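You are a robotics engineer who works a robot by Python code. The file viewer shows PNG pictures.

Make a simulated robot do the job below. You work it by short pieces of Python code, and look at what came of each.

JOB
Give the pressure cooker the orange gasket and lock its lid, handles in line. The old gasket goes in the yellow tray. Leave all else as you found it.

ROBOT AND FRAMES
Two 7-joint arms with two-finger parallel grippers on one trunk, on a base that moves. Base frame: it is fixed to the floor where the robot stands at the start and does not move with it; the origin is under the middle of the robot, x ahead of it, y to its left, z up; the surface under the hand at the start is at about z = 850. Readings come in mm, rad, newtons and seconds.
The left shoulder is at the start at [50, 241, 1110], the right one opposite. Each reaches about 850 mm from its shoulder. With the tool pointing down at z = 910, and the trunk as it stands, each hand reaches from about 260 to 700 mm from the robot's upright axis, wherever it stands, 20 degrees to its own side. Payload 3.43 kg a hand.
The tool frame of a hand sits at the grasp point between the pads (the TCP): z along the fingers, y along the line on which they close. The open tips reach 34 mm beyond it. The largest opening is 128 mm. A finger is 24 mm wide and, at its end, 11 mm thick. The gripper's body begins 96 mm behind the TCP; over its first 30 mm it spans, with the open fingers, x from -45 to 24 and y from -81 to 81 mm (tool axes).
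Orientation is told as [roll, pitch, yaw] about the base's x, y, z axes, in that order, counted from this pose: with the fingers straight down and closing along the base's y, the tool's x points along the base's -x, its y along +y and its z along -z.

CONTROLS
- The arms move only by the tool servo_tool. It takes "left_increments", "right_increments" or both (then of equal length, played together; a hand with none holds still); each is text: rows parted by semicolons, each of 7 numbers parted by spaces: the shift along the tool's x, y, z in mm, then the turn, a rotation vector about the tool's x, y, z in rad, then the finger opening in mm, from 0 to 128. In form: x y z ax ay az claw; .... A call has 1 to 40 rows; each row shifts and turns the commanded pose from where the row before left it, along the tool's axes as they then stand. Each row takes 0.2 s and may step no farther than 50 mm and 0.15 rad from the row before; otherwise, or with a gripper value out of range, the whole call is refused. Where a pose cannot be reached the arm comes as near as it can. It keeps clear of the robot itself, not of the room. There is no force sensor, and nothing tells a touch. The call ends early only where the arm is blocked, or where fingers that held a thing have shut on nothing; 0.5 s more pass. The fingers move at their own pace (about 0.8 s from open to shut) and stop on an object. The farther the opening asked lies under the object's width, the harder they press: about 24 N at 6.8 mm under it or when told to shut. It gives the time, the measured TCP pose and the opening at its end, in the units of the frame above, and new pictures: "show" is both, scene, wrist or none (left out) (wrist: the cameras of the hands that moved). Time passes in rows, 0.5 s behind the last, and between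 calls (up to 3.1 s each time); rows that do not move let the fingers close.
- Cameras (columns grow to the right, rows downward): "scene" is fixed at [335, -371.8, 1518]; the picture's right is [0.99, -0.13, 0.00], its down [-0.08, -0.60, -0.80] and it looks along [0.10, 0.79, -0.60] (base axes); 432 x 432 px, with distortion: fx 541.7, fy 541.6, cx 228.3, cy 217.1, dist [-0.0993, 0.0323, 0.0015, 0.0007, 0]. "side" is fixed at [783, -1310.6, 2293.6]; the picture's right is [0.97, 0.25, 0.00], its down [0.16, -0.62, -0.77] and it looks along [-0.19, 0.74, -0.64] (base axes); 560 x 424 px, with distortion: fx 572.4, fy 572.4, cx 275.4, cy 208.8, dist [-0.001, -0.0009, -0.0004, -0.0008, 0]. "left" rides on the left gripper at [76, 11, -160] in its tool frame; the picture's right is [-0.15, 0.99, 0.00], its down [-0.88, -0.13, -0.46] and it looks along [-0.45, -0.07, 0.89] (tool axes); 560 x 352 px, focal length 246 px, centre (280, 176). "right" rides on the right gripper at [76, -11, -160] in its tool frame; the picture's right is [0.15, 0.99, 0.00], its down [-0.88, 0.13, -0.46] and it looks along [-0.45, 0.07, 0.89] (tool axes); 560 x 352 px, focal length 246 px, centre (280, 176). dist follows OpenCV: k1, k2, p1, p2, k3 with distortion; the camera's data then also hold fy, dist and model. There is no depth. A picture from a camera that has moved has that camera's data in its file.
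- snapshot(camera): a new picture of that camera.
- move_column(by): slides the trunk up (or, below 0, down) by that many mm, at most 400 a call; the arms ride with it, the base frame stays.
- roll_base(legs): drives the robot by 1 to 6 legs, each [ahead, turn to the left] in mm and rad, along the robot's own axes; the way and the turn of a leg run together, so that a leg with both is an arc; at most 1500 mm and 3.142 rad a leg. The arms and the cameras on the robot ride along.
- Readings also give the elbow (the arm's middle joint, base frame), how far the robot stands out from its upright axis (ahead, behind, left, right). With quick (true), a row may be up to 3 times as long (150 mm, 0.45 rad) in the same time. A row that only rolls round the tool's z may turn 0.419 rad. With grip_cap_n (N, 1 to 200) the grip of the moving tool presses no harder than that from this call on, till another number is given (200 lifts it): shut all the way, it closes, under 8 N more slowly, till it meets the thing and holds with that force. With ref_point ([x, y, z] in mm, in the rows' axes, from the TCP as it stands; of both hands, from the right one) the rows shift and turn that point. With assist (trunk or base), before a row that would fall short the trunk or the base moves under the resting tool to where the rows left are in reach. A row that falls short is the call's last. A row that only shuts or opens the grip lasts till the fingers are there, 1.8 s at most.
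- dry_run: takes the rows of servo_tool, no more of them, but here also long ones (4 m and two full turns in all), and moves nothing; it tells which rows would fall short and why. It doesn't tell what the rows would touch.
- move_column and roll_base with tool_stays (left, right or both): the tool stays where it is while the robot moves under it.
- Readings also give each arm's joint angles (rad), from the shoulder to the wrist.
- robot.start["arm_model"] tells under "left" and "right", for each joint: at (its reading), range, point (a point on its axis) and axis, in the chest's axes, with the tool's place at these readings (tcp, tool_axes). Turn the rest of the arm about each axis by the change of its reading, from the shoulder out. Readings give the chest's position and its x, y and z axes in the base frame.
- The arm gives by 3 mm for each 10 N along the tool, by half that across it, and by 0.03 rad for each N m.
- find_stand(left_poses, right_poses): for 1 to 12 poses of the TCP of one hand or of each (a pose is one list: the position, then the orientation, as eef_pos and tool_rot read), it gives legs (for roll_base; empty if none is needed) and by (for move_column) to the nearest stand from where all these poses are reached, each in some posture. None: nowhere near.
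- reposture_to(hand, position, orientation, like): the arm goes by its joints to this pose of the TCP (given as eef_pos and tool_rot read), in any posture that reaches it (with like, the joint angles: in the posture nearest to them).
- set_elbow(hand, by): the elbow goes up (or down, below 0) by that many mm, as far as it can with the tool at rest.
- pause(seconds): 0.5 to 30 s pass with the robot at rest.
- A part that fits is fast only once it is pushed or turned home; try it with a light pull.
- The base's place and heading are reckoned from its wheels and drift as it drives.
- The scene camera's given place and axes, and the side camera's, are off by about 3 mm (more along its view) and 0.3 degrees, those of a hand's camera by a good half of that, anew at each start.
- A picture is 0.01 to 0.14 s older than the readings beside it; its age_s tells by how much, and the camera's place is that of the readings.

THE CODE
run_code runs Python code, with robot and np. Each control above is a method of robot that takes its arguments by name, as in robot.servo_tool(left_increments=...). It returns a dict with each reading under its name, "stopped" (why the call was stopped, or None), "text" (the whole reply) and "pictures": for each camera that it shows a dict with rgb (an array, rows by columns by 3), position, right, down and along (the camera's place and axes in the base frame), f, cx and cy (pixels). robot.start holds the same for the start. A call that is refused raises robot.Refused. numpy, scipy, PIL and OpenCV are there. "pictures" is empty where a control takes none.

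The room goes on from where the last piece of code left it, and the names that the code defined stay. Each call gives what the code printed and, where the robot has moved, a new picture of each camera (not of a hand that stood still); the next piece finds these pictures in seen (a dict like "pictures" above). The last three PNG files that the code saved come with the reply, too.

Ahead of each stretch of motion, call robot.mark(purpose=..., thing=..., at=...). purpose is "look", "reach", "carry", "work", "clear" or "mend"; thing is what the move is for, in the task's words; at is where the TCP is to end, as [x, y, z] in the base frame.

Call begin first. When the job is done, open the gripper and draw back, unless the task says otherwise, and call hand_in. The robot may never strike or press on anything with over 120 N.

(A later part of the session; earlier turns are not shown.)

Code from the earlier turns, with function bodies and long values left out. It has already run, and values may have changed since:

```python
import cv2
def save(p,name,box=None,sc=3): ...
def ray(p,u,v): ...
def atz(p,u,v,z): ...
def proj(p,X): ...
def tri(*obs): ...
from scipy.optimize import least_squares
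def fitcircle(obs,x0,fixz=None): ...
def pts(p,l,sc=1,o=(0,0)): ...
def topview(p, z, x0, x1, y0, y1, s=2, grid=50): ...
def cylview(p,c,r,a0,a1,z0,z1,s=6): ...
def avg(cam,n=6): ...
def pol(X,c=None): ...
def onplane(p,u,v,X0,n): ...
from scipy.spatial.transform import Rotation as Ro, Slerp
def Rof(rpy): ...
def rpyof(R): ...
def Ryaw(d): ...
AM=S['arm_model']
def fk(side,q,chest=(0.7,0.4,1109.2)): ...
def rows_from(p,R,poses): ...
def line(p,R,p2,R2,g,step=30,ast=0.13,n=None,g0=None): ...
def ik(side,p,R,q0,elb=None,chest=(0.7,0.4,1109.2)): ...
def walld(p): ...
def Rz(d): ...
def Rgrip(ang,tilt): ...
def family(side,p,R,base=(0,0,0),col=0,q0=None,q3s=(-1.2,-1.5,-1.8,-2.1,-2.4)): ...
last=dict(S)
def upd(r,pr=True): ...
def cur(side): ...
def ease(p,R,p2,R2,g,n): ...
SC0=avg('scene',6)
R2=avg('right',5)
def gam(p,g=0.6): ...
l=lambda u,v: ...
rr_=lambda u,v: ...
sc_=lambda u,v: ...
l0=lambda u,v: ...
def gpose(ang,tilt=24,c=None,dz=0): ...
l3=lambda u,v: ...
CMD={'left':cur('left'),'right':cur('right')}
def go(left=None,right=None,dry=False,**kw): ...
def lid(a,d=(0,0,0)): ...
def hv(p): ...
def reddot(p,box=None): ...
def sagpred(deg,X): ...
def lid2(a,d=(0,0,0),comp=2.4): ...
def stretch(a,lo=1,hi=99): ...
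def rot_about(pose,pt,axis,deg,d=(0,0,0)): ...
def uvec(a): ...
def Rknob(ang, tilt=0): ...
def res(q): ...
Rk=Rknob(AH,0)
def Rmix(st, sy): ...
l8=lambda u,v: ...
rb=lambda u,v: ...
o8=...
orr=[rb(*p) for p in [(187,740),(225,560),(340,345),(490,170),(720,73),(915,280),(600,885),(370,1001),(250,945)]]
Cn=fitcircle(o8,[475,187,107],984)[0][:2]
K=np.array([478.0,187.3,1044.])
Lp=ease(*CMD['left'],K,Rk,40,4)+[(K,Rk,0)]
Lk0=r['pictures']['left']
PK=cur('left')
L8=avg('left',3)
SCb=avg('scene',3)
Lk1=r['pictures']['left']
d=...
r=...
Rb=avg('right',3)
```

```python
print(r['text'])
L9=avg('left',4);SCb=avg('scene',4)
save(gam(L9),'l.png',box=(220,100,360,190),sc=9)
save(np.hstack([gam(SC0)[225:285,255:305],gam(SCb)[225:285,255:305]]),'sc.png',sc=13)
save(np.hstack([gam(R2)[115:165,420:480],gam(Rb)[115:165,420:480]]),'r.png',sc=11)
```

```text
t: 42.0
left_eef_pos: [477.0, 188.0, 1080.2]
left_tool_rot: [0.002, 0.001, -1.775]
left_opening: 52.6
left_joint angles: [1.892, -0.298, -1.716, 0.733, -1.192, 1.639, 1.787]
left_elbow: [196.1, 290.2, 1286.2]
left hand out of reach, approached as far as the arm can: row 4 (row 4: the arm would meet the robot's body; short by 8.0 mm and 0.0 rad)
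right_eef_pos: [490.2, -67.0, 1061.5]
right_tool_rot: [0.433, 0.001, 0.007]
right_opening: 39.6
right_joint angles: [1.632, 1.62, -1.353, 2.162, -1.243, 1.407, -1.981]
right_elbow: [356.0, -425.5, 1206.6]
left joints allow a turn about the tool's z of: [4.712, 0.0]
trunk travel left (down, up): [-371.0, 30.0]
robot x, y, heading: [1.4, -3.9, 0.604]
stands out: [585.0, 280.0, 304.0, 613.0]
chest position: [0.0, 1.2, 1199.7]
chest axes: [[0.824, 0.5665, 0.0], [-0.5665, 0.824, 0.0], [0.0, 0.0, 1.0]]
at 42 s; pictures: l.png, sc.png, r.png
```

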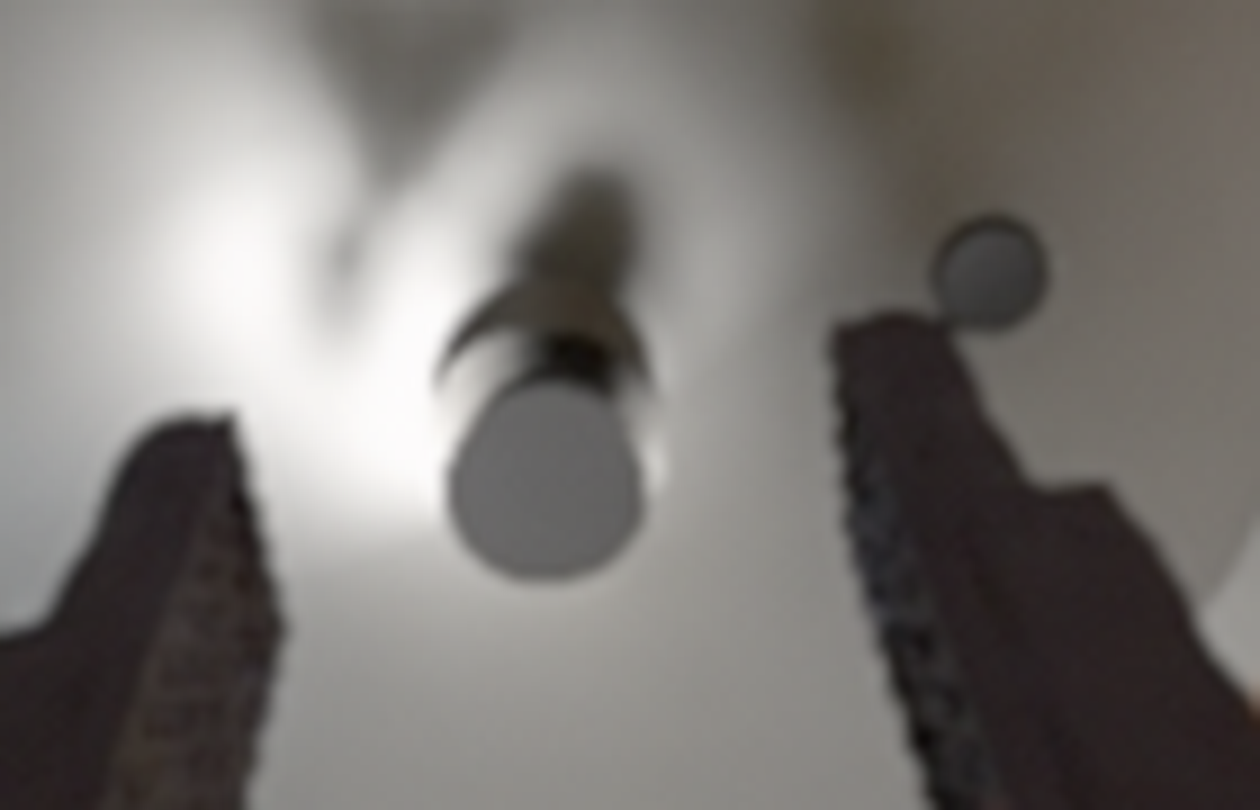

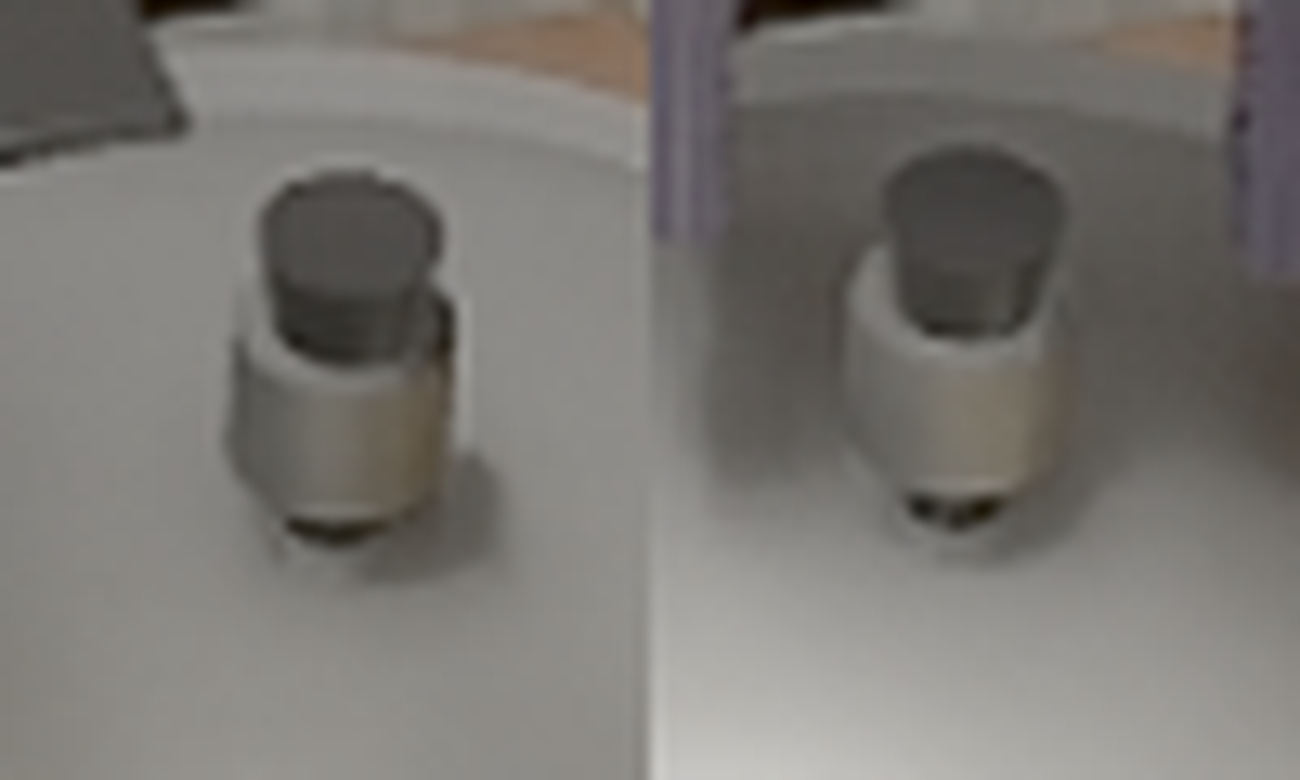

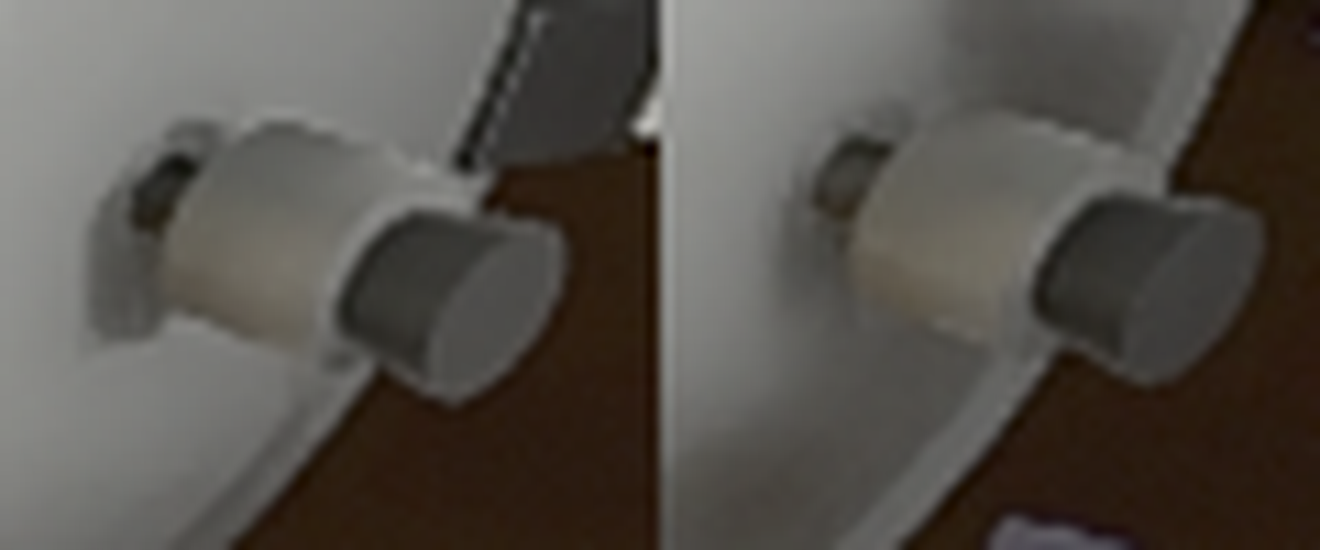

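```python
print('knob now',tri((L9,220+547/9,100+486/9),(Rb,420+532/11,115+290/11)),'valve',tri((L9,220+992/9,100+278/9),(Rb,330+511/6,25+834/6)))
CMD['left']=cur('left')
def Rhor(phi,pitch=0):
    # tool level along phi, closing vertical, camera to its left; pitch>0 raises the tips
    z=uvec(phi);x=uvec(phi+90);Rm=np.stack([x,np.cross(z,x),z],1)
    return Ro.from_rotvec(-x*np.radians(pitch)).as_matrix()@Rm
def hpose(ang,c,diag=14,z=984.,rx=140.,tipd=24.):
    # finger line crosses the handle's line at radius rx, tipd behind the tips
    phi=ang-180+diag;X=np.r_[c[:2],z]+rx*uvec(ang)
    return X+(tipd-34)*uvec(phi),Rhor(phi)
def solve(side,p,R,base,col,q0,q3):
    B=Rz(base[2]);b=np.array([base[0],base[1],col]);pl_=B.T@(p-b);Rl_=B.T@R
    def res(q):
        t,Rm,ps=fk(side,q)
        return np.r_[t-pl_,300*Ro.from_matrix(Rl_.T@Rm).as_rotvec(),100*(q[2]-q3)]
    s=least_squares(res,q0,method='lm',max_nfev=500)
    return s.x,np.linalg.norm(s.fun),(B@fk(side,s.x)[2].T).T+b
Cl=np.array([476.5,186.5]);AL=168.0
for back in (0,80,130):
  base=(*(-back*uvec(34.5))[:2],34.5)
  for nm,(p,R) in dict(pre=(hpose(AL,Cl)[0]+[-15,-45,0],Rhor(2)),g=hpose(AL,Cl),hold=hpose(178,(480,310),z=1090),place=hpose(159,Cl),turn=hpose(147,Cl)).items():
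    for q3 in (-0.1,-0.5):
        q,e,ps=solve('left',p,R,base,91,[0.3,0.2,-0.3,1.6,-1.3,0.5,0.5],q3)
        print(back,nm,q.round(2),round(e,1),'elb',ps[3].round(),'wall e/w/cam',round(walld(ps[3])-64),round(walld(ps[5])-55),round(walld(p+R@[76,11,-160])-25))
```

```text
knob now (array([ 476.9,  188.3, 1047.8]), [0.1, 0.1]) valve (array([ 526.1,  177.9, 1004.4]), [0.5, 0.5])
0 pre [-1.11 -1.16 -0.22  2.28 -2.13  1.3  -0.54] 18.3 elb [ -13.  -64. 1130.] wall e/w/cam 394 179 153
0 pre [-0.75 -0.28 -0.5   2.3  -2.32  0.42  0.23] 0.0 elb [-197.   42.  973.] wall e/w/cam 266 191 153
0 g [-0.84 -1.08 -0.1   2.29 -2.21  1.2  -0.34] 0.0 elb [ -16.  -52. 1090.] wall e/w/cam 382 148 110
0 g [-0.48 -0.   -0.5   2.29 -2.8   0.34  1.02] 0.0 elb [-193.  148.  917.] wall e/w/cam 161 148 110
0 hold [-0.49 -1.15 -0.1   2.51 -2.62  1.19  0.07] 0.0 elb [  32.  -29. 1081.] wall e/w/cam 366 93 41
0 hold [-0.05  0.24 -0.5   2.51 -3.32  0.81  1.87] 0.0 elb [-130.  280.  896.] wall e/w/cam 38 93 41
0 place [-0.47 -0.43 -0.1   2.27 -2.16  0.94  0.25] 0.0 elb [-111.   58.  941.] wall e/w/cam 261 90 65
0 place [-0.24  0.31 -0.5   2.27 -2.66  0.34  1.26] 0.0 elb [-189.  267.  907.] wall e/w/cam 43 90 65
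0 turn [-0.19 -0.01 -0.1   2.13 -1.92  0.91  0.49] 0.0 elb [-122.  202.  892.] wall e/w/cam 117 18 14
0 turn [-0.01  0.54 -0.5   2.13 -1.87  0.34  0.81] 0.0 elb [-169.  361.  930.] wall e/w/cam -47 18 14
80 pre [-0.66 -1.04 -0.1   2.16 -2.3   1.05 -0.27] 0.0 elb [ -74.  -84. 1066.] wall e/w/cam 406 191 153
80 pre [-0.33 -0.12 -0.5   2.16 -2.83  0.39  1.03] 0.0 elb [-204.   97.  905.] wall e/w/cam 210 191 153
80 g [-0.36 -0.63 -0.1   2.11 -2.33  0.81  0.19] 0.0 elb [-115.   -8.  959.] wall e/w/cam 326 148 110
80 g [-0.14  0.08 -0.5   2.11 -2.98  0.39  1.42] 0.0 elb [-191.  179.  891.] wall e/w/cam 130 148 110
80 hold [-0.01 -0.44 -0.1   2.27 -2.81  0.89  0.9 ] 0.0 elb [-70.  82. 921.] wall e/w/cam 243 93 41
80 hold [ 0.22  0.3  -0.5   2.27 -3.23  0.78  2.  ] 0.0 elb [-141.  298.  912.] wall e/w/cam 19 93 41
80 place [-0.15 -0.27 -0.1   2.05 -2.2   0.82  0.47] 0.0 elb [-133.   98.  903.] wall e/w/cam 219 90 65
80 place [ 0.02  0.3  -0.5   2.05 -2.53  0.36  1.27] 0.0 elb [-188.  264.  902.] wall e/w/cam 47 90 65
80 turn [ 0.07  0.   -0.1   1.87 -1.88  0.89  0.49] 0.0 elb [-125.  206.  893.] wall e/w/cam 113 18 14
80 turn [ 0.21  0.45 -0.5   1.87 -1.67  0.42  0.65] 0.0 elb [-168.  330.  927.] wall e/w/cam -16 18 14
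130 pre [-0.35 -0.74 -0.1   2.04 -2.36  0.81  0.09] 0.0 elb [-131.  -53.  980.] wall e/w/cam 369 191 153
130 pre [-0.12 -0.05 -0.5   2.04 -2.95  0.4   1.28] 0.0 elb [-204.  121.  891.] wall e/w/cam 187 191 153
130 g [-0.15 -0.48 -0.1   1.97 -2.38  0.71  0.4 ] 0.0 elb [-137.   24.  926.] wall e/w/cam 292 148 110
130 g [ 0.03  0.1  -0.5   1.97 -2.96  0.38  1.5 ] 0.0 elb [-192.  187.  892.] wall e/w/cam 123 148 110
130 hold [ 0.17 -0.3  -0.1   2.1  -2.83  0.82  1.06] 0.0 elb [-92. 115. 912.] wall e/w/cam 207 93 41
130 hold [ 0.35  0.3  -0.5   2.1  -3.16  0.72  2.01] 0.0 elb [-151.  289.  925.] wall e/w/cam 27 93 41
130 place [ 0.02 -0.21 -0.1   1.89 -2.19  0.77  0.52] 0.0 elb [-143.  114.  898.] wall e/w/cam 201 90 65
130 place [ 0.17  0.28 -0.5   1.89 -2.38  0.35  1.18] 0.0 elb [-189.  255.  907.] wall e/w/cam 56 90 65
130 turn [ 0.23  0.   -0.1   1.68 -1.84  0.88  0.45] 0.0 elb [-128.  205.  903.] wall e/w/cam 114 18 14
130 turn [ 0.35  0.39 -0.5   1.68 -1.54  0.47  0.53] 0.0 elb [-168.  309.  933.] wall e/w/cam 5 18 14
at 42 s; pictures: none, as the robot has not moved
```

```python
def go(left=None,right=None,dry=False,**kw):
    a={}
    if left is not None:a['left_increments']=rows_from(*CMD['left'],left)
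    if right is not None:a['right_increments']=rows_from(*CMD['right'],right)
    if dry:
        r=robot.dry_run(**a);print('dry:',r['text']);return 'every row is in reach' in r['text']
    r=upd(robot.servo_tool(**a,**kw));bad=bool(r['stopped']) or 'out of reach' in r['text']
    for s,pp in (('left',left),('right',right)):
        if pp is None: continue
        e=cur(s)[0]-pp[-1][0];w=Ro.from_matrix(cur(s)[1]@pp[-1][1].T).as_rotvec()
        print('  err',s,e.round(1),w.round(3))
        CMD[s]=cur(s) if bad else (np.array(pp[-1][0],float),pp[-1][1])
    if bad:print('!!',r['text'])
    r['bad']=bad
    return r
K2=np.array([476.9,187.8,1054.])
robot.mark(purpose='mend',thing='weight of the pressure cooker (press home)',at=(K2-[0,0,4]).round().tolist())
r=go(ease(*CMD['left'],K2,Rk,36,3)+[(K2,Rk,0),(K2-[0,0,2],Rk,0),(K2-[0,0,4],Rk,0)])
Rp1=avg('right',3)
robot.mark(purpose='clear',thing='weight of the pressure cooker',at=[462,198,1098])
Lp=[(K2-[0,0,4],Rk,56),(K2+[0,0,6],Rk,56),(K2+[-2,2,20],Rk,56),(K2+[-8,6,34],Rk,56),(K2+[-15,10,44],Rk,56)]
if go(Lp,dry=True): r=go(Lp)
Rp2=avg('right',3)
save(np.hstack([gam(x)[115:165,425:480] for x in (Rb,Rp1,Rp2)]),'r.png',sc=8.5)
```

```text
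stopped: None
  t 44.3
  left_eef_pos [475.2, 188.7, 1053.5]
  left_tool_rot [0.001, 0.003, -1.768]
  left_opening 23.2
  left_joint angles [1.848, -0.281, -1.74, 0.785, -1.211, 1.588, 1.819]
  left_elbow [197.5, 300.9, 1276.5]
  right_eef_pos [489.9, -67.2, 1061.7]
  right_tool_rot [0.433, -0.001, 0.007]
  right_opening 39.6
  right_joint angles [1.632, 1.62, -1.354, 2.162, -1.243, 1.405, -1.981]
  right_elbow [356.0, -425.5, 1206.6]
  robot x, y, heading [1.4, -3.9, 0.604]
  chest position [-0.4, 1.0, 1199.9]
  elbow-wall 60
  err left [-1.7  0.9  3.5] [ 0.003 -0.002  0.004]
dry: every row is in reach
stopped: None
  t 46.2
  left_eef_pos [459.3, 199.2, 1100.0]
  left_tool_rot [0.003, 0.003, -1.768]
  left_opening 56.3
  left_joint angles [1.932, -0.213, -1.693, 0.864, -1.176, 1.649, 1.841]
  left_elbow [184.1, 315.7, 1302.0]
  right_eef_pos [490.2, -66.9, 1061.5]
  right_tool_rot [0.433, 0.001, 0.007]
  right_opening 39.6
  right_joint angles [1.632, 1.62, -1.353, 2.161, -1.243, 1.407, -1.983]
  right_elbow [356.0, -425.5, 1206.6]
  robot x, y, heading [1.4, -3.9, 0.604]
  chest position [0.0, 1.3, 1199.7]
  elbow-wall 43
  err left [-2.6  1.4  2. ] [ 0.002 -0.004  0.004]
at 46 s; pictures: scene, left, side, r.png
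```

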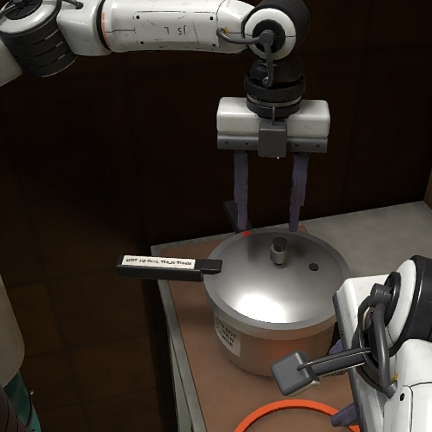

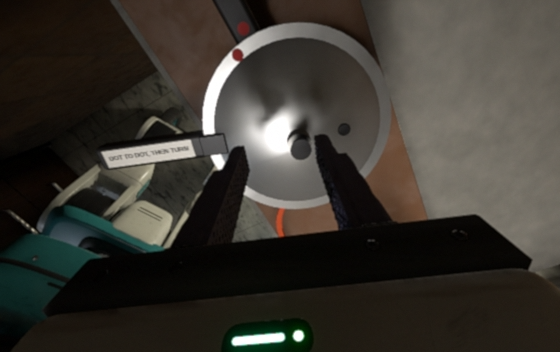

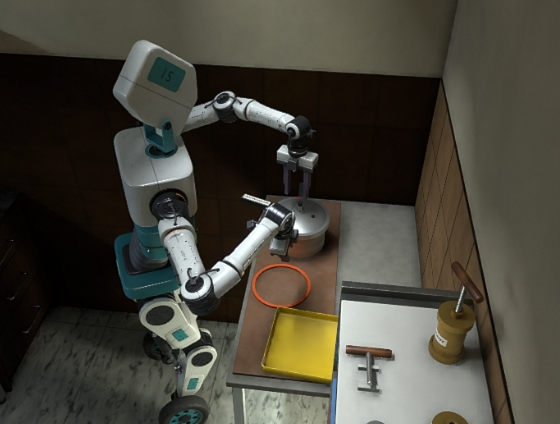

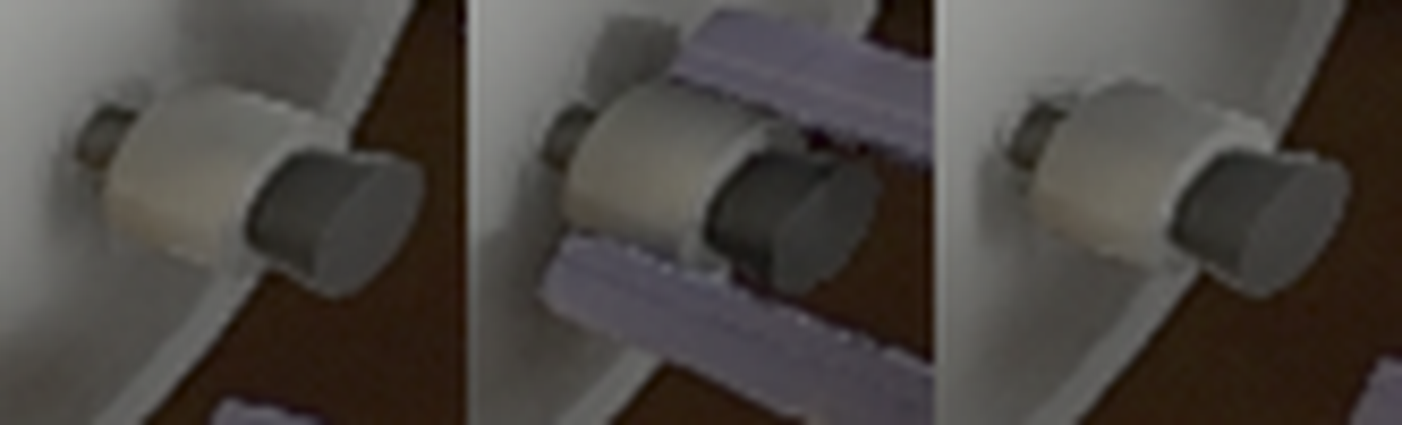

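```python
def cookerd(X):
    X=np.atleast_2d(X);d=X[:,:2]-Cl;rr=np.hypot(*d.T)
    def dist(a,b):return np.hypot(np.maximum(a,0),np.maximum(b,0))+np.minimum(np.maximum(a,b),0)
    al=d@uvec(AL)[:2];la=d@uvec(AL+90)[:2]
    return np.min([dist(rr-108,X[:,2]-990),dist(rr-60,X[:,2]-1006),dist(rr-13,X[:,2]-1048),dist(dist(np.abs(al-154)-74,np.abs(la)-15),np.abs(X[:,2]-984)-13)])
HP=np.array([[x,y,z] for x in(-12,12) for y in(-40,40) for z in(34,0,-40,-80)]+[[x,y,z] for x in(-45,24) for y in(-81,-40,0,40,81) for z in(-96,-140)]+[[76+a,11+b,-160+c] for a in(-20,20) for b in(-20,20) for c in (-20,10)],float)
def simpath(q0,q1,base,col=91):
    B=Rz(base[2]);b=np.array([base[0],base[1],col])
    for s in np.linspace(0,1,9):
        t,Rm,ps=fk('left',q0+(q1-q0)*s);t=B@t+b;Rm=B@Rm;ps=ps@B.T+b
        print('   %.2f'%s,'tcp',t.round(),'elb',ps[3].round(),'wall',round(walld(ps[3])-64),'hand-wall',round(min(walld(x) for x in t+HP@Rm.T)),'cooker',round(cookerd(t+HP@Rm.T)))
FL=np.diag([-1.,-1,1])
base=(*(-100*uvec(34.5))[:2],34.5);q0=np.array(last['left_joint angles'])
for nm,F,qi in (('camL A',np.eye(3),[0,0.1,-0.5,2,-2.7,0.4,1.3]),('camL B',np.eye(3),[0,0.1,-0.5,2,0.3,-0.4,-1.7]),('camR B',FL,[0,0.1,-0.5,2,0.3,-0.4,1.5])):
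  for p in ([315,175,1090],):
    q,e,ps=solve('left',np.array(p,float),Rhor(2)@F,base,91,qi,-0.55);print(nm,p,q.round(2),round(e,1));simpath(q0,q,base)
```

```text
camL A [315, 175, 1090] [-0.06 -0.16 -0.55  2.32 -3.11  0.79  1.39] 0.0
   0.00 tcp [ 377.  141. 1099.] elb [ 102.  260. 1304.] wall 88 hand-wall 211 cooker 61
   0.12 tcp [ 372.   82. 1017.] elb [ 115.  271. 1234.] wall 78 hand-wall 260 cooker 21
   0.25 tcp [361.  11. 972.] elb [ 113.  273. 1162.] wall 76 hand-wall 310 cooker 88
   0.38 tcp [353. -55. 968.] elb [  98.  266. 1093.] wall 81 hand-wall 347 cooker 91
   0.50 tcp [354. -93. 998.] elb [  69.  250. 1028.] wall 94 hand-wall 357 cooker 105
   0.62 tcp [ 363.  -87. 1044.] elb [ 28. 226. 974.] wall 112 hand-wall 335 cooker 118
   0.75 tcp [ 371.  -31. 1082.] elb [-24. 195. 931.] wall 136 hand-wall 283 cooker 122
   0.88 tcp [ 360.   64. 1097.] elb [-82. 160. 905.] wall 164 hand-wall 214 cooker 77
   1.00 tcp [ 315.  175. 1090.] elb [-145.  122.  895.] wall 193 hand-wall 151 cooker 42
camL B [315, 175, 1090] [-0.06 -0.16 -0.55  2.32  0.03 -0.79 -1.76] 0.0
   0.00 tcp [ 377.  141. 1099.] elb [ 102.  260. 1304.] wall 88 hand-wall 211 cooker 61
   0.12 tcp [ 354.  -13. 1048.] elb [ 115.  271. 1234.] wall 78 hand-wall 312 cooker 113
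   0.25 tcp [ 315. -134. 1087.] elb [ 113.  273. 1162.] wall 76 hand-wall 408 cooker 146
   0.38 tcp [ 296. -181. 1179.] elb [  98.  266. 1093.] wall 81 hand-wall 443 cooker 191
   0.50 tcp [ 309. -147. 1265.] elb [  69.  250. 1028.] wall 94 hand-wall 397 cooker 207
   0.62 tcp [ 340.  -60. 1300.] elb [ 28. 226. 974.] wall 112 hand-wall 318 cooker 193
   0.75 tcp [ 363.   43. 1269.] elb [-24. 195. 931.] wall 136 hand-wall 244 cooker 149
   0.88 tcp [ 358.  127. 1189.] elb [-82. 160. 905.] wall 164 hand-wall 188 cooker 100
   1.00 tcp [ 315.  175. 1090.] elb [-145.  122.  895.] wall 193 hand-wall 151 cooker 42
camR B [315, 175, 1090] [-0.06 -0.16 -0.55  2.32  0.03 -0.79  1.39] 0.0
   0.00 tcp [ 377.  141. 1099.] elb [ 102.  260. 1304.] wall 88 hand-wall 211 cooker 61
   0.12 tcp [ 354.  -13. 1048.] elb [ 115.  271. 1234.] wall 78 hand-wall 292 cooker 110
   0.25 tcp [ 315. -134. 1087.] elb [ 113.  273. 1162.] wall 76 hand-wall 378 cooker 117
   0.38 tcp [ 296. -181. 1179.] elb [  98.  266. 1093.] wall 81 hand-wall 439 cooker 154
   0.50 tcp [ 309. -147. 1265.] elb [  69.  250. 1028.] wall 94 hand-wall 428 cooker 191
   0.62 tcp [ 340.  -59. 1300.] elb [ 28. 226. 974.] wall 112 hand-wall 357 cooker 200
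   0.75 tcp [ 363.   43. 1269.] elb [-24. 195. 931.] wall 136 hand-wall 289 cooker 157
   0.88 tcp [ 358.  127. 1189.] elb [-82. 160. 905.] wall 164 hand-wall 237 cooker 83
   1.00 tcp [ 315.  175. 1090.] elb [-145.  122.  895.] wall 193 hand-wall 206 cooker 35
at 46 s; pictures: none, as the robot has not moved
```

```python
from scipy.optimize import minimize
Bm=Rz(base[2]);bm=np.array([base[0],base[1],91])
_m=AM['left'];_P=np.array(_m['point']);_A=np.array(_m['axis']);_A/=np.linalg.norm(_A,axis=1)[:,None];_at=np.array(_m['at'])
_K=np.array([[[0,-a[2],a[1]],[a[2],0,-a[0]],[-a[1],a[0],0]] for a in _A])
def fkb(Q):
    n=len(Q);Rm=np.tile(np.eye(3),(n,1,1));t=np.zeros((n,3));ps=[]
    for i in range(7):
        ps.append(Rm@_P[i]+t);d=Q[:,i]-_at[i]
        Ri=np.eye(3)+np.sin(d)[:,None,None]*_K[i]+(1-np.cos(d))[:,None,None]*(_K[i]@_K[i])
        t=t+np.einsum('nij,nj->ni',Rm,_P[i]-Ri@_P[i]);Rm=Rm@Ri
    ch=np.array([0.7,0.4,1109.2])
    return (Rm@np.array(_m['tcp'])+t+ch)@Bm.T+bm,Bm@Rm@np.array(_m['tool_axes']).T,(np.stack(ps,1)+ch)@Bm.T+bm
ss=np.linspace(0,1,9)[:,None]
def cost(qv,q0,q1):
    Q=np.vstack([q0+(qv-q0)*ss,(qv+(q1-qv)*ss)[1:]]);t,Rm,ps=fkb(Q)
    X=(t[:,None]+np.einsum('nij,kj->nki',Rm,HP)).reshape(-1,3)
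    L_=np.linalg.norm(np.diff(t,axis=0),axis=1).sum()+100*np.linalg.norm(np.diff(Rm,axis=0),axis=(1,2)).sum()/1.414
    pen=np.maximum(0,50-(walld(ps[:,3].T)-64)).max()+np.maximum(0,35-cookerd0(X)).max()
    pen+=np.maximum(0,min(t[0,2],t[8,2])-35-t[:9,2]).max()+np.maximum(0,min(t[8,2],t[-1,2])-35-t[8:,2]).max()
    pen+=300*np.maximum(0,(0.05-0.135*Q[1:,0])-Q[1:,1]).max()
    return L_+10*pen
def cookerd0(X):
    d=X[:,:2]-Cl;rr=np.hypot(*d.T)
    def dist(a,b):return np.hypot(np.maximum(a,0),np.maximum(b,0))+np.minimum(np.maximum(a,b),0)
    al=d@uvec(AL)[:2];la=d@uvec(AL+90)[:2]
    return np.min([dist(rr-108,X[:,2]-990),dist(rr-60,X[:,2]-1006),dist(rr-13,X[:,2]-1048),dist(dist(np.abs(al-154)-74,np.abs(la)-15),np.abs(X[:,2]-984)-13)],0)
print(hpose(AL,Cl)[0])
SOL={}
rng=np.random.default_rng(0)
for nm,F,qi in (('camL',np.eye(3),[0,0.1,-0.5,2,0.3,-0.4,-1.7]),('camR',FL,[0,0.1,-0.5,2,0.3,-0.4,1.5])):
    q1,e,ps=solve('left',np.array([300,165,1000.]),Rhor(-3)@F,base,91,qi,-0.7)
    best=min((minimize(cost,(q0+q1)/2+rng.normal(0,0.3,7)*(k>0),args=(q0,q1),method='Powell',options=dict(maxfev=2500)) for k in range(4)),key=lambda s:s.fun)
    best=minimize(cost,best.x,args=(q0,q1),method='Nelder-Mead',options=dict(maxfev=3000,adaptive=True))
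    SOL[nm]=(best.x,q1);print(nm,round(best.fun),best.x.round(2),q1.round(2));simpath(q0,best.x,base);simpath(best.x,q1,base)
```

```text
[329.56542763 215.25864175 984.        ]
camL 974 [ 1.08 -0.1  -0.89  1.12 -1.54  1.26  1.2 ] [-0.04  0.26 -0.7   2.19 -0.16 -0.44 -1.25]
   0.00 tcp [ 377.  141. 1099.] elb [ 102.  260. 1304.] wall 88 hand-wall 211 cooker 61
   0.12 tcp [ 380.  112. 1076.] elb [ 108.  269. 1275.] wall 80 hand-wall 221 cooker 52
   0.25 tcp [ 383.   85. 1058.] elb [ 111.  277. 1246.] wall 73 hand-wall 232 cooker 42
   0.38 tcp [ 386.   60. 1047.] elb [ 112.  283. 1216.] wall 66 hand-wall 241 cooker 57
   0.50 tcp [ 390.   40. 1040.] elb [ 110.  288. 1186.] wall 62 hand-wall 247 cooker 65
   0.62 tcp [ 395.   26. 1037.] elb [ 106.  291. 1156.] wall 58 hand-wall 250 cooker 67
   0.75 tcp [ 402.   18. 1036.] elb [  99.  292. 1125.] wall 56 hand-wall 248 cooker 49
   0.88 tcp [ 411.   18. 1036.] elb [  89.  292. 1096.] wall 55 hand-wall 241 cooker 34
   1.00 tcp [ 421.   26. 1034.] elb [  76.  290. 1067.] wall 55 hand-wall 228 cooker 26
   0.00 tcp [ 421.   26. 1034.] elb [  76.  290. 1067.] wall 55 hand-wall 228 cooker 26
   0.12 tcp [ 414.    3. 1067.] elb [  52.  291. 1029.] wall 51 hand-wall 247 cooker 26
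   0.25 tcp [ 406.    5. 1102.] elb [ 23. 288. 994.] wall 50 hand-wall 241 cooker 32
   0.38 tcp [ 398.   28. 1127.] elb [-10. 283. 964.] wall 51 hand-wall 216 cooker 36
   0.50 tcp [ 390.   66. 1136.] elb [-47. 275. 938.] wall 54 hand-wall 187 cooker 40
   0.62 tcp [ 378.  107. 1125.] elb [-86. 265. 918.] wall 59 hand-wall 163 cooker 31
   0.75 tcp [ 362.  143. 1094.] elb [-128.  254.  905.] wall 65 hand-wall 148 cooker 26
   0.88 tcp [ 336.  163. 1050.] elb [-171.  242.  898.] wall 71 hand-wall 142 cooker 26
   1.00 tcp [ 300.  165. 1000.] elb [-213.  229.  897.] wall 78 hand-wall 145 cooker 28
camR 1067 [ 0.61  0.03 -1.43  1.13  0.37  1.14  2.37] [-0.04  0.26 -0.7   2.19 -0.16 -0.44  1.89]
   0.00 tcp [ 377.  141. 1099.] elb [ 102.  260. 1304.] wall 88 hand-wall 211 cooker 61
   0.12 tcp [ 349.   82. 1048.] elb [ 109.  276. 1257.] wall 73 hand-wall 217 cooker 40
   0.25 tcp [ 319.   26. 1023.] elb [ 110.  288. 1208.] wall 61 hand-wall 233 cooker 70
   0.38 tcp [ 295.  -19. 1020.] elb [ 104.  295. 1159.] wall 54 hand-wall 257 cooker 28
   0.50 tcp [ 282.  -49. 1030.] elb [  92.  297. 1109.] wall 50 hand-wall 284 cooker 41
   0.62 tcp [ 281.  -61. 1043.] elb [  72.  295. 1062.] wall 50 hand-wall 310 cooker 52
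   0.75 tcp [ 290.  -56. 1049.] elb [  46.  288. 1019.] wall 53 hand-wall 326 cooker 68
   0.88 tcp [ 305.  -38. 1040.] elb [ 14. 278. 980.] wall 59 hand-wall 309 cooker 74
   1.00 tcp [ 318.  -13. 1010.] elb [-23. 264. 947.] wall 68 hand-wall 294 cooker 69
   0.00 tcp [ 318.  -13. 1010.] elb [-23. 264. 947.] wall 68 hand-wall 294 cooker 69
   0.12 tcp [ 323.  -22. 1013.] elb [-45. 260. 934.] wall 69 hand-wall 302 cooker 78
   0.25 tcp [ 329.  -23. 1016.] elb [-67. 257. 923.] wall 69 hand-wall 302 cooker 83
   0.38 tcp [ 334.  -14. 1018.] elb [-90. 253. 913.] wall 71 hand-wall 297 cooker 82
   0.50 tcp [ 337.    5. 1018.] elb [-114.  248.  906.] wall 72 hand-wall 285 cooker 77
   0.62 tcp [ 338.   34. 1016.] elb [-139.  244.  901.] wall 73 hand-wall 269 cooker 75
   0.75 tcp [ 333.   71. 1012.] elb [-163.  239.  897.] wall 75 hand-wall 249 cooker 53
   0.88 tcp [ 321.  115. 1006.] elb [-188.  234.  896.] wall 76 hand-wall 226 cooker 28
   1.00 tcp [ 300.  165. 1000.] elb [-213.  229.  897.] wall 78 hand-wall 202 cooker 28
at 46 s; pictures: none, as the robot has not moved
```

```python
robot.mark(purpose='reach',thing='lid handle of the pressure cooker (pads above and below)',at=hpose(AL,Cl)[0].round().tolist())
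r=upd(robot.roll_base(legs=[[-100,0]],tool_stays='right'));print(r['text'])
CMD={'left':cur('left'),'right':cur('right')}
ch=np.array(last['chest position']);ax_=np.array(last['chest axes']);hd=np.degrees(np.arctan2(ax_[0][1],ax_[0][0]))
base=(ch[0],ch[1],hd);col=ch[2]-1109.2;Bm=Rz(hd);bm=np.array([ch[0],ch[1],col]);q0=np.array(last['left_joint angles'])
HP=np.array([[x,y,z] for x in(-12,12) for y in(-42,42) for z in(34,0,-40,-80)]+[[x,y,z] for x in(-45,24) for y in(-81,-40,0,40,81) for z in(-96,-140)]+[[76+a,11+b,-160+c] for a in(-20,20) for b in(-20,20) for c in (-25,10)]+[[-75,y,z] for y in(-30,30) for z in(-130,-190)]+[[55*np.cos(a),55*np.sin(a),z] for a in np.arange(8)*np.pi/4 for z in(-200,-240)],float)
def cost(qv,q0,q1):
    Q=np.vstack([q0+(qv-q0)*ss,(qv+(q1-qv)*ss)[1:]]);t,Rm,ps=fkb(Q);n=len(ss)-1
    X=(t[:,None]+np.einsum('nij,kj->nki',Rm,HP)).reshape(-1,3)
    L_=np.linalg.norm(np.diff(t,axis=0),axis=1).sum()+100*np.linalg.norm(np.diff(Rm,axis=0),axis=(1,2)).sum()/1.414
    pen=np.maximum(0,52-(walld(ps[:,3].T)-64)).max()+np.maximum(0,45-cookerd0(X)).max()
    pen+=np.maximum(0,min(t[0,2],t[n,2])-20-t[:n+1,2]).max()+np.maximum(0,min(t[n,2],t[-1,2])-20-t[n:,2]).max()
    pen+=300*np.maximum(0,(0.1-0.165*Q[1:,0])-Q[1:,1]).max()
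    return L_+10*pen
ss=np.linspace(0,1,15)[:,None]
q1,e,ps=solve('left',np.array([292,150,995.]),Rhor(-3)@FL,base,col,SOL['camR'][1],-0.7)
best=minimize(cost,SOL['camR'][0],args=(q0,q1),method='Nelder-Mead',options=dict(maxfev=3000,adaptive=True));qv=best.x
print(round(best.fun),qv.round(2),q1.round(2));simpath(q0,qv,base,col);simpath(qv,q1,base,col)
```

```text
stopped: None
  t 48.9
  left_eef_pos [379.1, 141.5, 1098.4]
  left_tool_rot [0.001, 0.001, -1.77]
  left_opening 56.3
  left_joint angles [1.932, -0.213, -1.695, 0.862, -1.176, 1.649, 1.841]
  left_elbow [104.8, 260.6, 1303.1]
  right_eef_pos [491.6, -65.3, 1061.8]
  right_tool_rot [0.43, -0.001, 0.005]
  right_opening 39.6
  right_joint angles [1.587, 1.319, -1.344, 1.812, -1.314, 1.419, -2.039]
  right_elbow [344.6, -417.0, 1204.5]
  robot x, y, heading [-78.8, -58.1, 0.602]
  chest position [-81.6, -55.5, 1199.1]
  elbow-wall 88
t: 48.9
left_eef_pos: [379.1, 141.5, 1098.4]
left_tool_rot: [0.001, 0.001, -1.77]
left_opening: 56.3
left_joint angles: [1.932, -0.213, -1.695, 0.862, -1.176, 1.649, 1.841]
left_elbow: [104.8, 260.6, 1303.1]
right_eef_pos: [491.6, -65.3, 1061.8]
right_tool_rot: [0.43, -0.001, 0.005]
right_opening: 39.6
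right_joint angles: [1.587, 1.319, -1.344, 1.812, -1.314, 1.419, -2.039]
right_elbow: [344.6, -417.0, 1204.5]
trunk travel left (down, up): [-370.0, 31.0]
robot x, y, heading: [-78.8, -58.1, 0.602]
stands out: [577.0, 280.0, 301.0, 599.0]
chest position: [-81.6, -55.5, 1199.1]
chest axes: [[0.825, 0.5651, -0.0005], [-0.5651, 0.825, 0.0], [0.0004, 0.0003, 1.0]]
1121 [ 0.49  0.02 -1.25  1.49  0.31  0.49  1.87] [-0.12  0.22 -0.7   2.21 -0.17 -0.42  1.82]
   0.00 tcp [ 378.  143. 1098.] elb [ 103.  261. 1302.] wall 87 hand-wall 210 cooker 57
   0.12 tcp [ 356.   60. 1044.] elb [ 111.  277. 1252.] wall 72 hand-wall 233 cooker 55
   0.25 tcp [ 329.  -17. 1028.] elb [ 112.  288. 1199.] wall 61 hand-wall 261 cooker 65
   0.38 tcp [ 308.  -74. 1040.] elb [ 104.  294. 1145.] wall 54 hand-wall 277 cooker 35
   0.50 tcp [ 301. -107. 1067.] elb [  89.  295. 1093.] wall 52 hand-wall 296 cooker 45
   0.62 tcp [ 308. -114. 1091.] elb [  66.  290. 1043.] wall 54 hand-wall 304 cooker 36
   0.75 tcp [ 325. -102. 1099.] elb [ 35. 280. 998.] wall 59 hand-wall 302 cooker 54
   0.88 tcp [ 343.  -80. 1085.] elb [ -2. 266. 960.] wall 69 hand-wall 302 cooker 64
   1.00 tcp [ 353.  -59. 1049.] elb [-45. 249. 928.] wall 81 hand-wall 303 cooker 87
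   0.00 tcp [ 353.  -59. 1049.] elb [-45. 249. 928.] wall 81 hand-wall 303 cooker 87
   0.12 tcp [ 351.  -47. 1048.] elb [-65. 244. 918.] wall 82 hand-wall 296 cooker 90
   0.25 tcp [ 349.  -30. 1045.] elb [-87. 239. 909.] wall 84 hand-wall 286 cooker 84
   0.38 tcp [ 346.   -9. 1040.] elb [-109.  234.  902.] wall 87 hand-wall 274 cooker 74
   0.50 tcp [ 341.   16. 1034.] elb [-131.  228.  897.] wall 89 hand-wall 257 cooker 71
   0.62 tcp [ 335.   45. 1025.] elb [-154.  223.  893.] wall 92 hand-wall 239 cooker 61
   0.75 tcp [ 325.   78. 1016.] elb [-177.  217.  892.] wall 95 hand-wall 218 cooker 48
   0.88 tcp [ 311.  113. 1005.] elb [-200.  212.  892.] wall 97 hand-wall 197 cooker 37
   1.00 tcp [292. 150. 995.] elb [-223.  206.  894.] wall 100 hand-wall 177 cooker 44
at 49 s; pictures: scene, left, side
```

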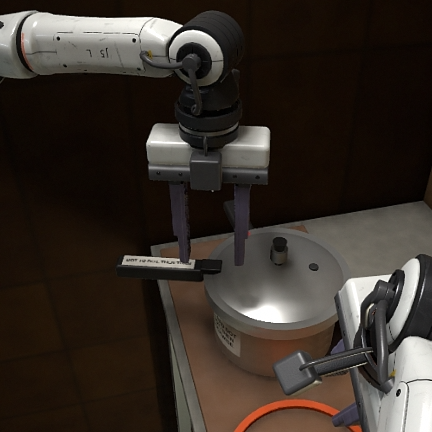

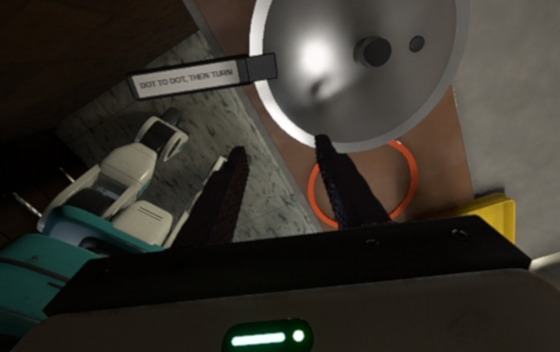

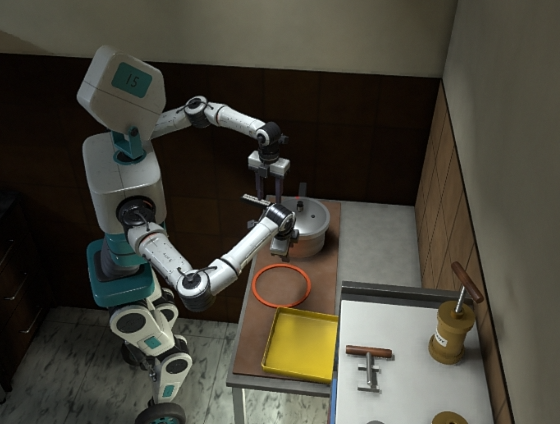

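```python
LA=seen['left']
Q=np.vstack([q0+(qv-q0)*ss,(qv+(q1-qv)*ss)[1:]]);t_,Rm_,ps_=fkb(Q)
fa=min(cookerd0(ps_[:,3]+(ps_[:,5]-ps_[:,3])*k).min() for k in np.linspace(0,1,11))-55;print('forearm',fa)
if fa>20:
    tv,Rv,_=fkb(qv[None])
    r=upd(robot.reposture_to(hand='left',position=tv[0].tolist(),orientation=rpyof(Rv[0]).tolist(),like=qv.tolist()))
    qa=np.array(last['left_joint angles']);print((qa-qv).round(2))
    simpath(qa,q1,base,col)
    if np.abs(qa-qv).max()<0.2 and not r['stopped']:
        r=upd(robot.reposture_to(hand='left',position=[292,150,995.],orientation=rpyof(Rhor(-3)@FL).tolist(),like=q1.tolist()));print(r['text'])
    CMD['left']=cur('left')
```

```text
forearm 9.904181188390908
at 49 s; pictures: none, as the robot has not moved
```

```python
RC=[cur('right')[0]+cur('right')[1]@np.array(v) for v in ([76,-11,-160.],[0,0,20.],[0,60,-110])]
def parts(qv,q0,q1):
    Q=np.vstack([q0+(qv-q0)*ss,(qv+(q1-qv)*ss)[1:]]);t,Rm,ps=fkb(Q);n=len(ss)-1
    X=(t[:,None]+np.einsum('nij,kj->nki',Rm,HP)).reshape(-1,3)
    FA=np.concatenate([ps[:,3]+(ps[:,5]-ps[:,3])*k for k in np.linspace(0.3,1,8)])
    L_=np.linalg.norm(np.diff(t,axis=0),axis=1).sum()+100*np.linalg.norm(np.diff(Rm,axis=0),axis=(1,2)).sum()/1.414
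    return dict(L=L_,wall=(walld(ps[:,3].T)-64).min(),hand=cookerd0(X).min(),fa=cookerd0(FA).min()-55,sink=max((min(t[0,2],t[n,2])-t[:n+1,2]).max(),(min(t[n,2],t[-1,2])-t[n:,2]).max()),q2=((0.1-0.165*Q[1:,0])-Q[1:,1]).max(),rh=min(np.linalg.norm(X-c,axis=1).min() for c in RC)-30)
def cost(qv,q0,q1):
    d=parts(qv,q0,q1)
    return d['L']+12*(max(0,42-d['wall'])+max(0,35-d['hand'])+max(0,32-d['fa'])+max(0,d['sink']-35)+300*max(0,d['q2'])+max(0,50-d['rh']))
res_=[]
for k in range(6):
    s=minimize(cost,qv+rng.normal(0,0.25,7)*(k>0),args=(q0,q1),method='Nelder-Mead',options=dict(maxfev=1800,adaptive=True))
    res_.append(s);print(round(s.fun),s.x.round(2),{a:round(float(b),2) for a,b in parts(s.x,q0,q1).items()})
qv2=min(res_,key=lambda s:s.fun).x
simpath(q0,qv2,base,col);simpath(qv2,q1,base,col)
```

```text
998 [ 0.58  0.07 -1.37  1.83 -0.52 -0.49  2.52] {'L': 997.98, 'wall': 42.0, 'hand': 35.0, 'fa': 43.09, 'sink': 4.78, 'q2': -0.01, 'rh': 50.0}
1237 [ 0.58  0.06 -1.11  1.82  1.15  0.19  0.62] {'L': 1237.05, 'wall': 42.0, 'hand': 36.52, 'fa': 48.5, 'sink': 35.0, 'q2': -0.01, 'rh': 50.0}
1121 [ 0.43  0.1  -1.3   1.83  0.78  0.18  0.87] {'L': 1120.69, 'wall': 42.0, 'hand': 42.45, 'fa': 32.0, 'sink': 35.0, 'q2': -0.01, 'rh': 50.0}
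1298 [ 0.98 -0.02 -1.22  1.55  0.3   0.63  1.46] {'L': 1223.48, 'wall': 43.21, 'hand': 28.79, 'fa': 50.31, 'sink': 34.36, 'q2': -0.01, 'rh': 57.23}
1456 [ 0.31  0.12 -0.93  2.13  0.11 -0.12  1.59] {'L': 1199.84, 'wall': 42.0, 'hand': 34.94, 'fa': 61.25, 'sink': 56.24, 'q2': -0.01, 'rh': 50.02}
1050 [ 1.16 -0.05 -1.7   1.4   0.47  0.56  1.58] {'L': 1050.22, 'wall': 42.06, 'hand': 35.0, 'fa': 32.0, 'sink': 34.98, 'q2': -0.01, 'rh': 61.82}
   0.00 tcp [ 378.  143. 1098.] elb [ 103.  261. 1302.] wall 87 hand-wall 210 cooker 57
   0.12 tcp [ 385.   64. 1038.] elb [ 110.  279. 1255.] wall 71 hand-wall 235 cooker 33
   0.25 tcp [ 378.  -15. 1010.] elb [ 110.  292. 1206.] wall 58 hand-wall 271 cooker 69
   0.38 tcp [ 369.  -80. 1009.] elb [ 103.  300. 1155.] wall 49 hand-wall 293 cooker 34
   0.50 tcp [ 364. -120. 1027.] elb [  89.  303. 1105.] wall 43 hand-wall 318 cooker 71
   0.62 tcp [ 366. -134. 1046.] elb [  68.  302. 1057.] wall 42 hand-wall 331 cooker 83
   0.75 tcp [ 371. -123. 1055.] elb [  40.  296. 1013.] wall 44 hand-wall 329 cooker 81
   0.88 tcp [ 374.  -95. 1045.] elb [  6. 286. 975.] wall 50 hand-wall 327 cooker 97
   1.00 tcp [ 365.  -60. 1012.] elb [-33. 273. 942.] wall 58 hand-wall 323 cooker 117
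   0.00 tcp [ 365.  -60. 1012.] elb [-33. 273. 942.] wall 58 hand-wall 323 cooker 117
   0.12 tcp [ 362.  -41. 1018.] elb [-55. 266. 929.] wall 62 hand-wall 310 cooker 115
   0.25 tcp [ 358.  -18. 1021.] elb [-77. 258. 917.] wall 67 hand-wall 295 cooker 104
   0.38 tcp [ 352.    7. 1022.] elb [-100.  250.  908.] wall 72 hand-wall 279 cooker 91
   0.50 tcp [ 345.   35. 1020.] elb [-124.  241.  901.] wall 78 hand-wall 261 cooker 70
   0.62 tcp [ 335.   63. 1016.] elb [-149.  233.  896.] wall 83 hand-wall 240 cooker 51
   0.75 tcp [ 324.   93. 1010.] elb [-174.  224.  893.] wall 89 hand-wall 218 cooker 38
   0.88 tcp [ 309.  122. 1003.] elb [-199.  215.  892.] wall 94 hand-wall 197 cooker 36
   1.00 tcp [292. 150. 995.] elb [-223.  206.  894.] wall 100 hand-wall 177 cooker 44
at 49 s; pictures: none, as the robot has not moved
```

```python
qv=qv2
tv,Rv,_=fkb(qv[None])
r=upd(robot.reposture_to(hand='left',position=tv[0].tolist(),orientation=rpyof(Rv[0]).tolist(),like=qv.tolist()))
qa=np.array(last['left_joint angles']);print((qa-qv).round(2))
simpath(qa,q1,base,col)
if np.abs(qa-qv).max()<0.2 and not r['stopped']:
    r=upd(robot.reposture_to(hand='left',position=[292,150,995.],orientation=rpyof(Rhor(-3)@FL).tolist(),like=q1.tolist()));print(r['text'])
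CMD['left']=cur('left')
```

```text
stopped: None
  t 52.4
  left_eef_pos [365.9, -60.4, 1012.2]
  left_tool_rot [-1.601, -0.112, 1.103]
  left_opening 56.3
  left_joint angles [0.808, 0.094, -1.573, 1.831, -0.649, -0.623, 2.876]
  left_elbow [5.0, 308.7, 984.3]
  right_eef_pos [491.2, -65.7, 1062.2]
  right_tool_rot [0.433, 0.001, 0.005]
  right_opening 39.6
  right_joint angles [1.587, 1.319, -1.344, 1.813, -1.314, 1.417, -2.039]
  right_elbow [343.3, -419.0, 1203.0]
  robot x, y, heading [-79.0, -58.2, 0.602]
  chest position [-82.1, -55.8, 1199.1]
  elbow-wall 27
[ 0.22  0.02 -0.2   0.   -0.13 -0.13  0.36]
   0.00 tcp [ 364.  -60. 1012.] elb [  4. 307. 985.] wall 29 hand-wall 322 cooker 117
   0.12 tcp [ 360.  -50. 1021.] elb [-19. 297. 962.] wall 36 hand-wall 316 cooker 121
   0.25 tcp [ 356.  -33. 1028.] elb [-45. 286. 942.] wall 43 hand-wall 305 cooker 114
   0.38 tcp [ 352.  -10. 1031.] elb [-72. 274. 925.] wall 52 hand-wall 291 cooker 105
   0.50 tcp [ 346.   17. 1031.] elb [-100.  261.  911.] wall 61 hand-wall 273 cooker 86
   0.62 tcp [ 338.   48. 1026.] elb [-130.  248.  901.] wall 70 hand-wall 251 cooker 63
   0.75 tcp [ 327.   81. 1019.] elb [-161.  234.  895.] wall 80 hand-wall 226 cooker 44
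   0.88 tcp [ 312.  116. 1008.] elb [-192.  220.  893.] wall 90 hand-wall 201 cooker 36
   1.00 tcp [292. 150. 995.] elb [-223.  206.  894.] wall 100 hand-wall 177 cooker 44
at 52 s; pictures: scene, left, side
```

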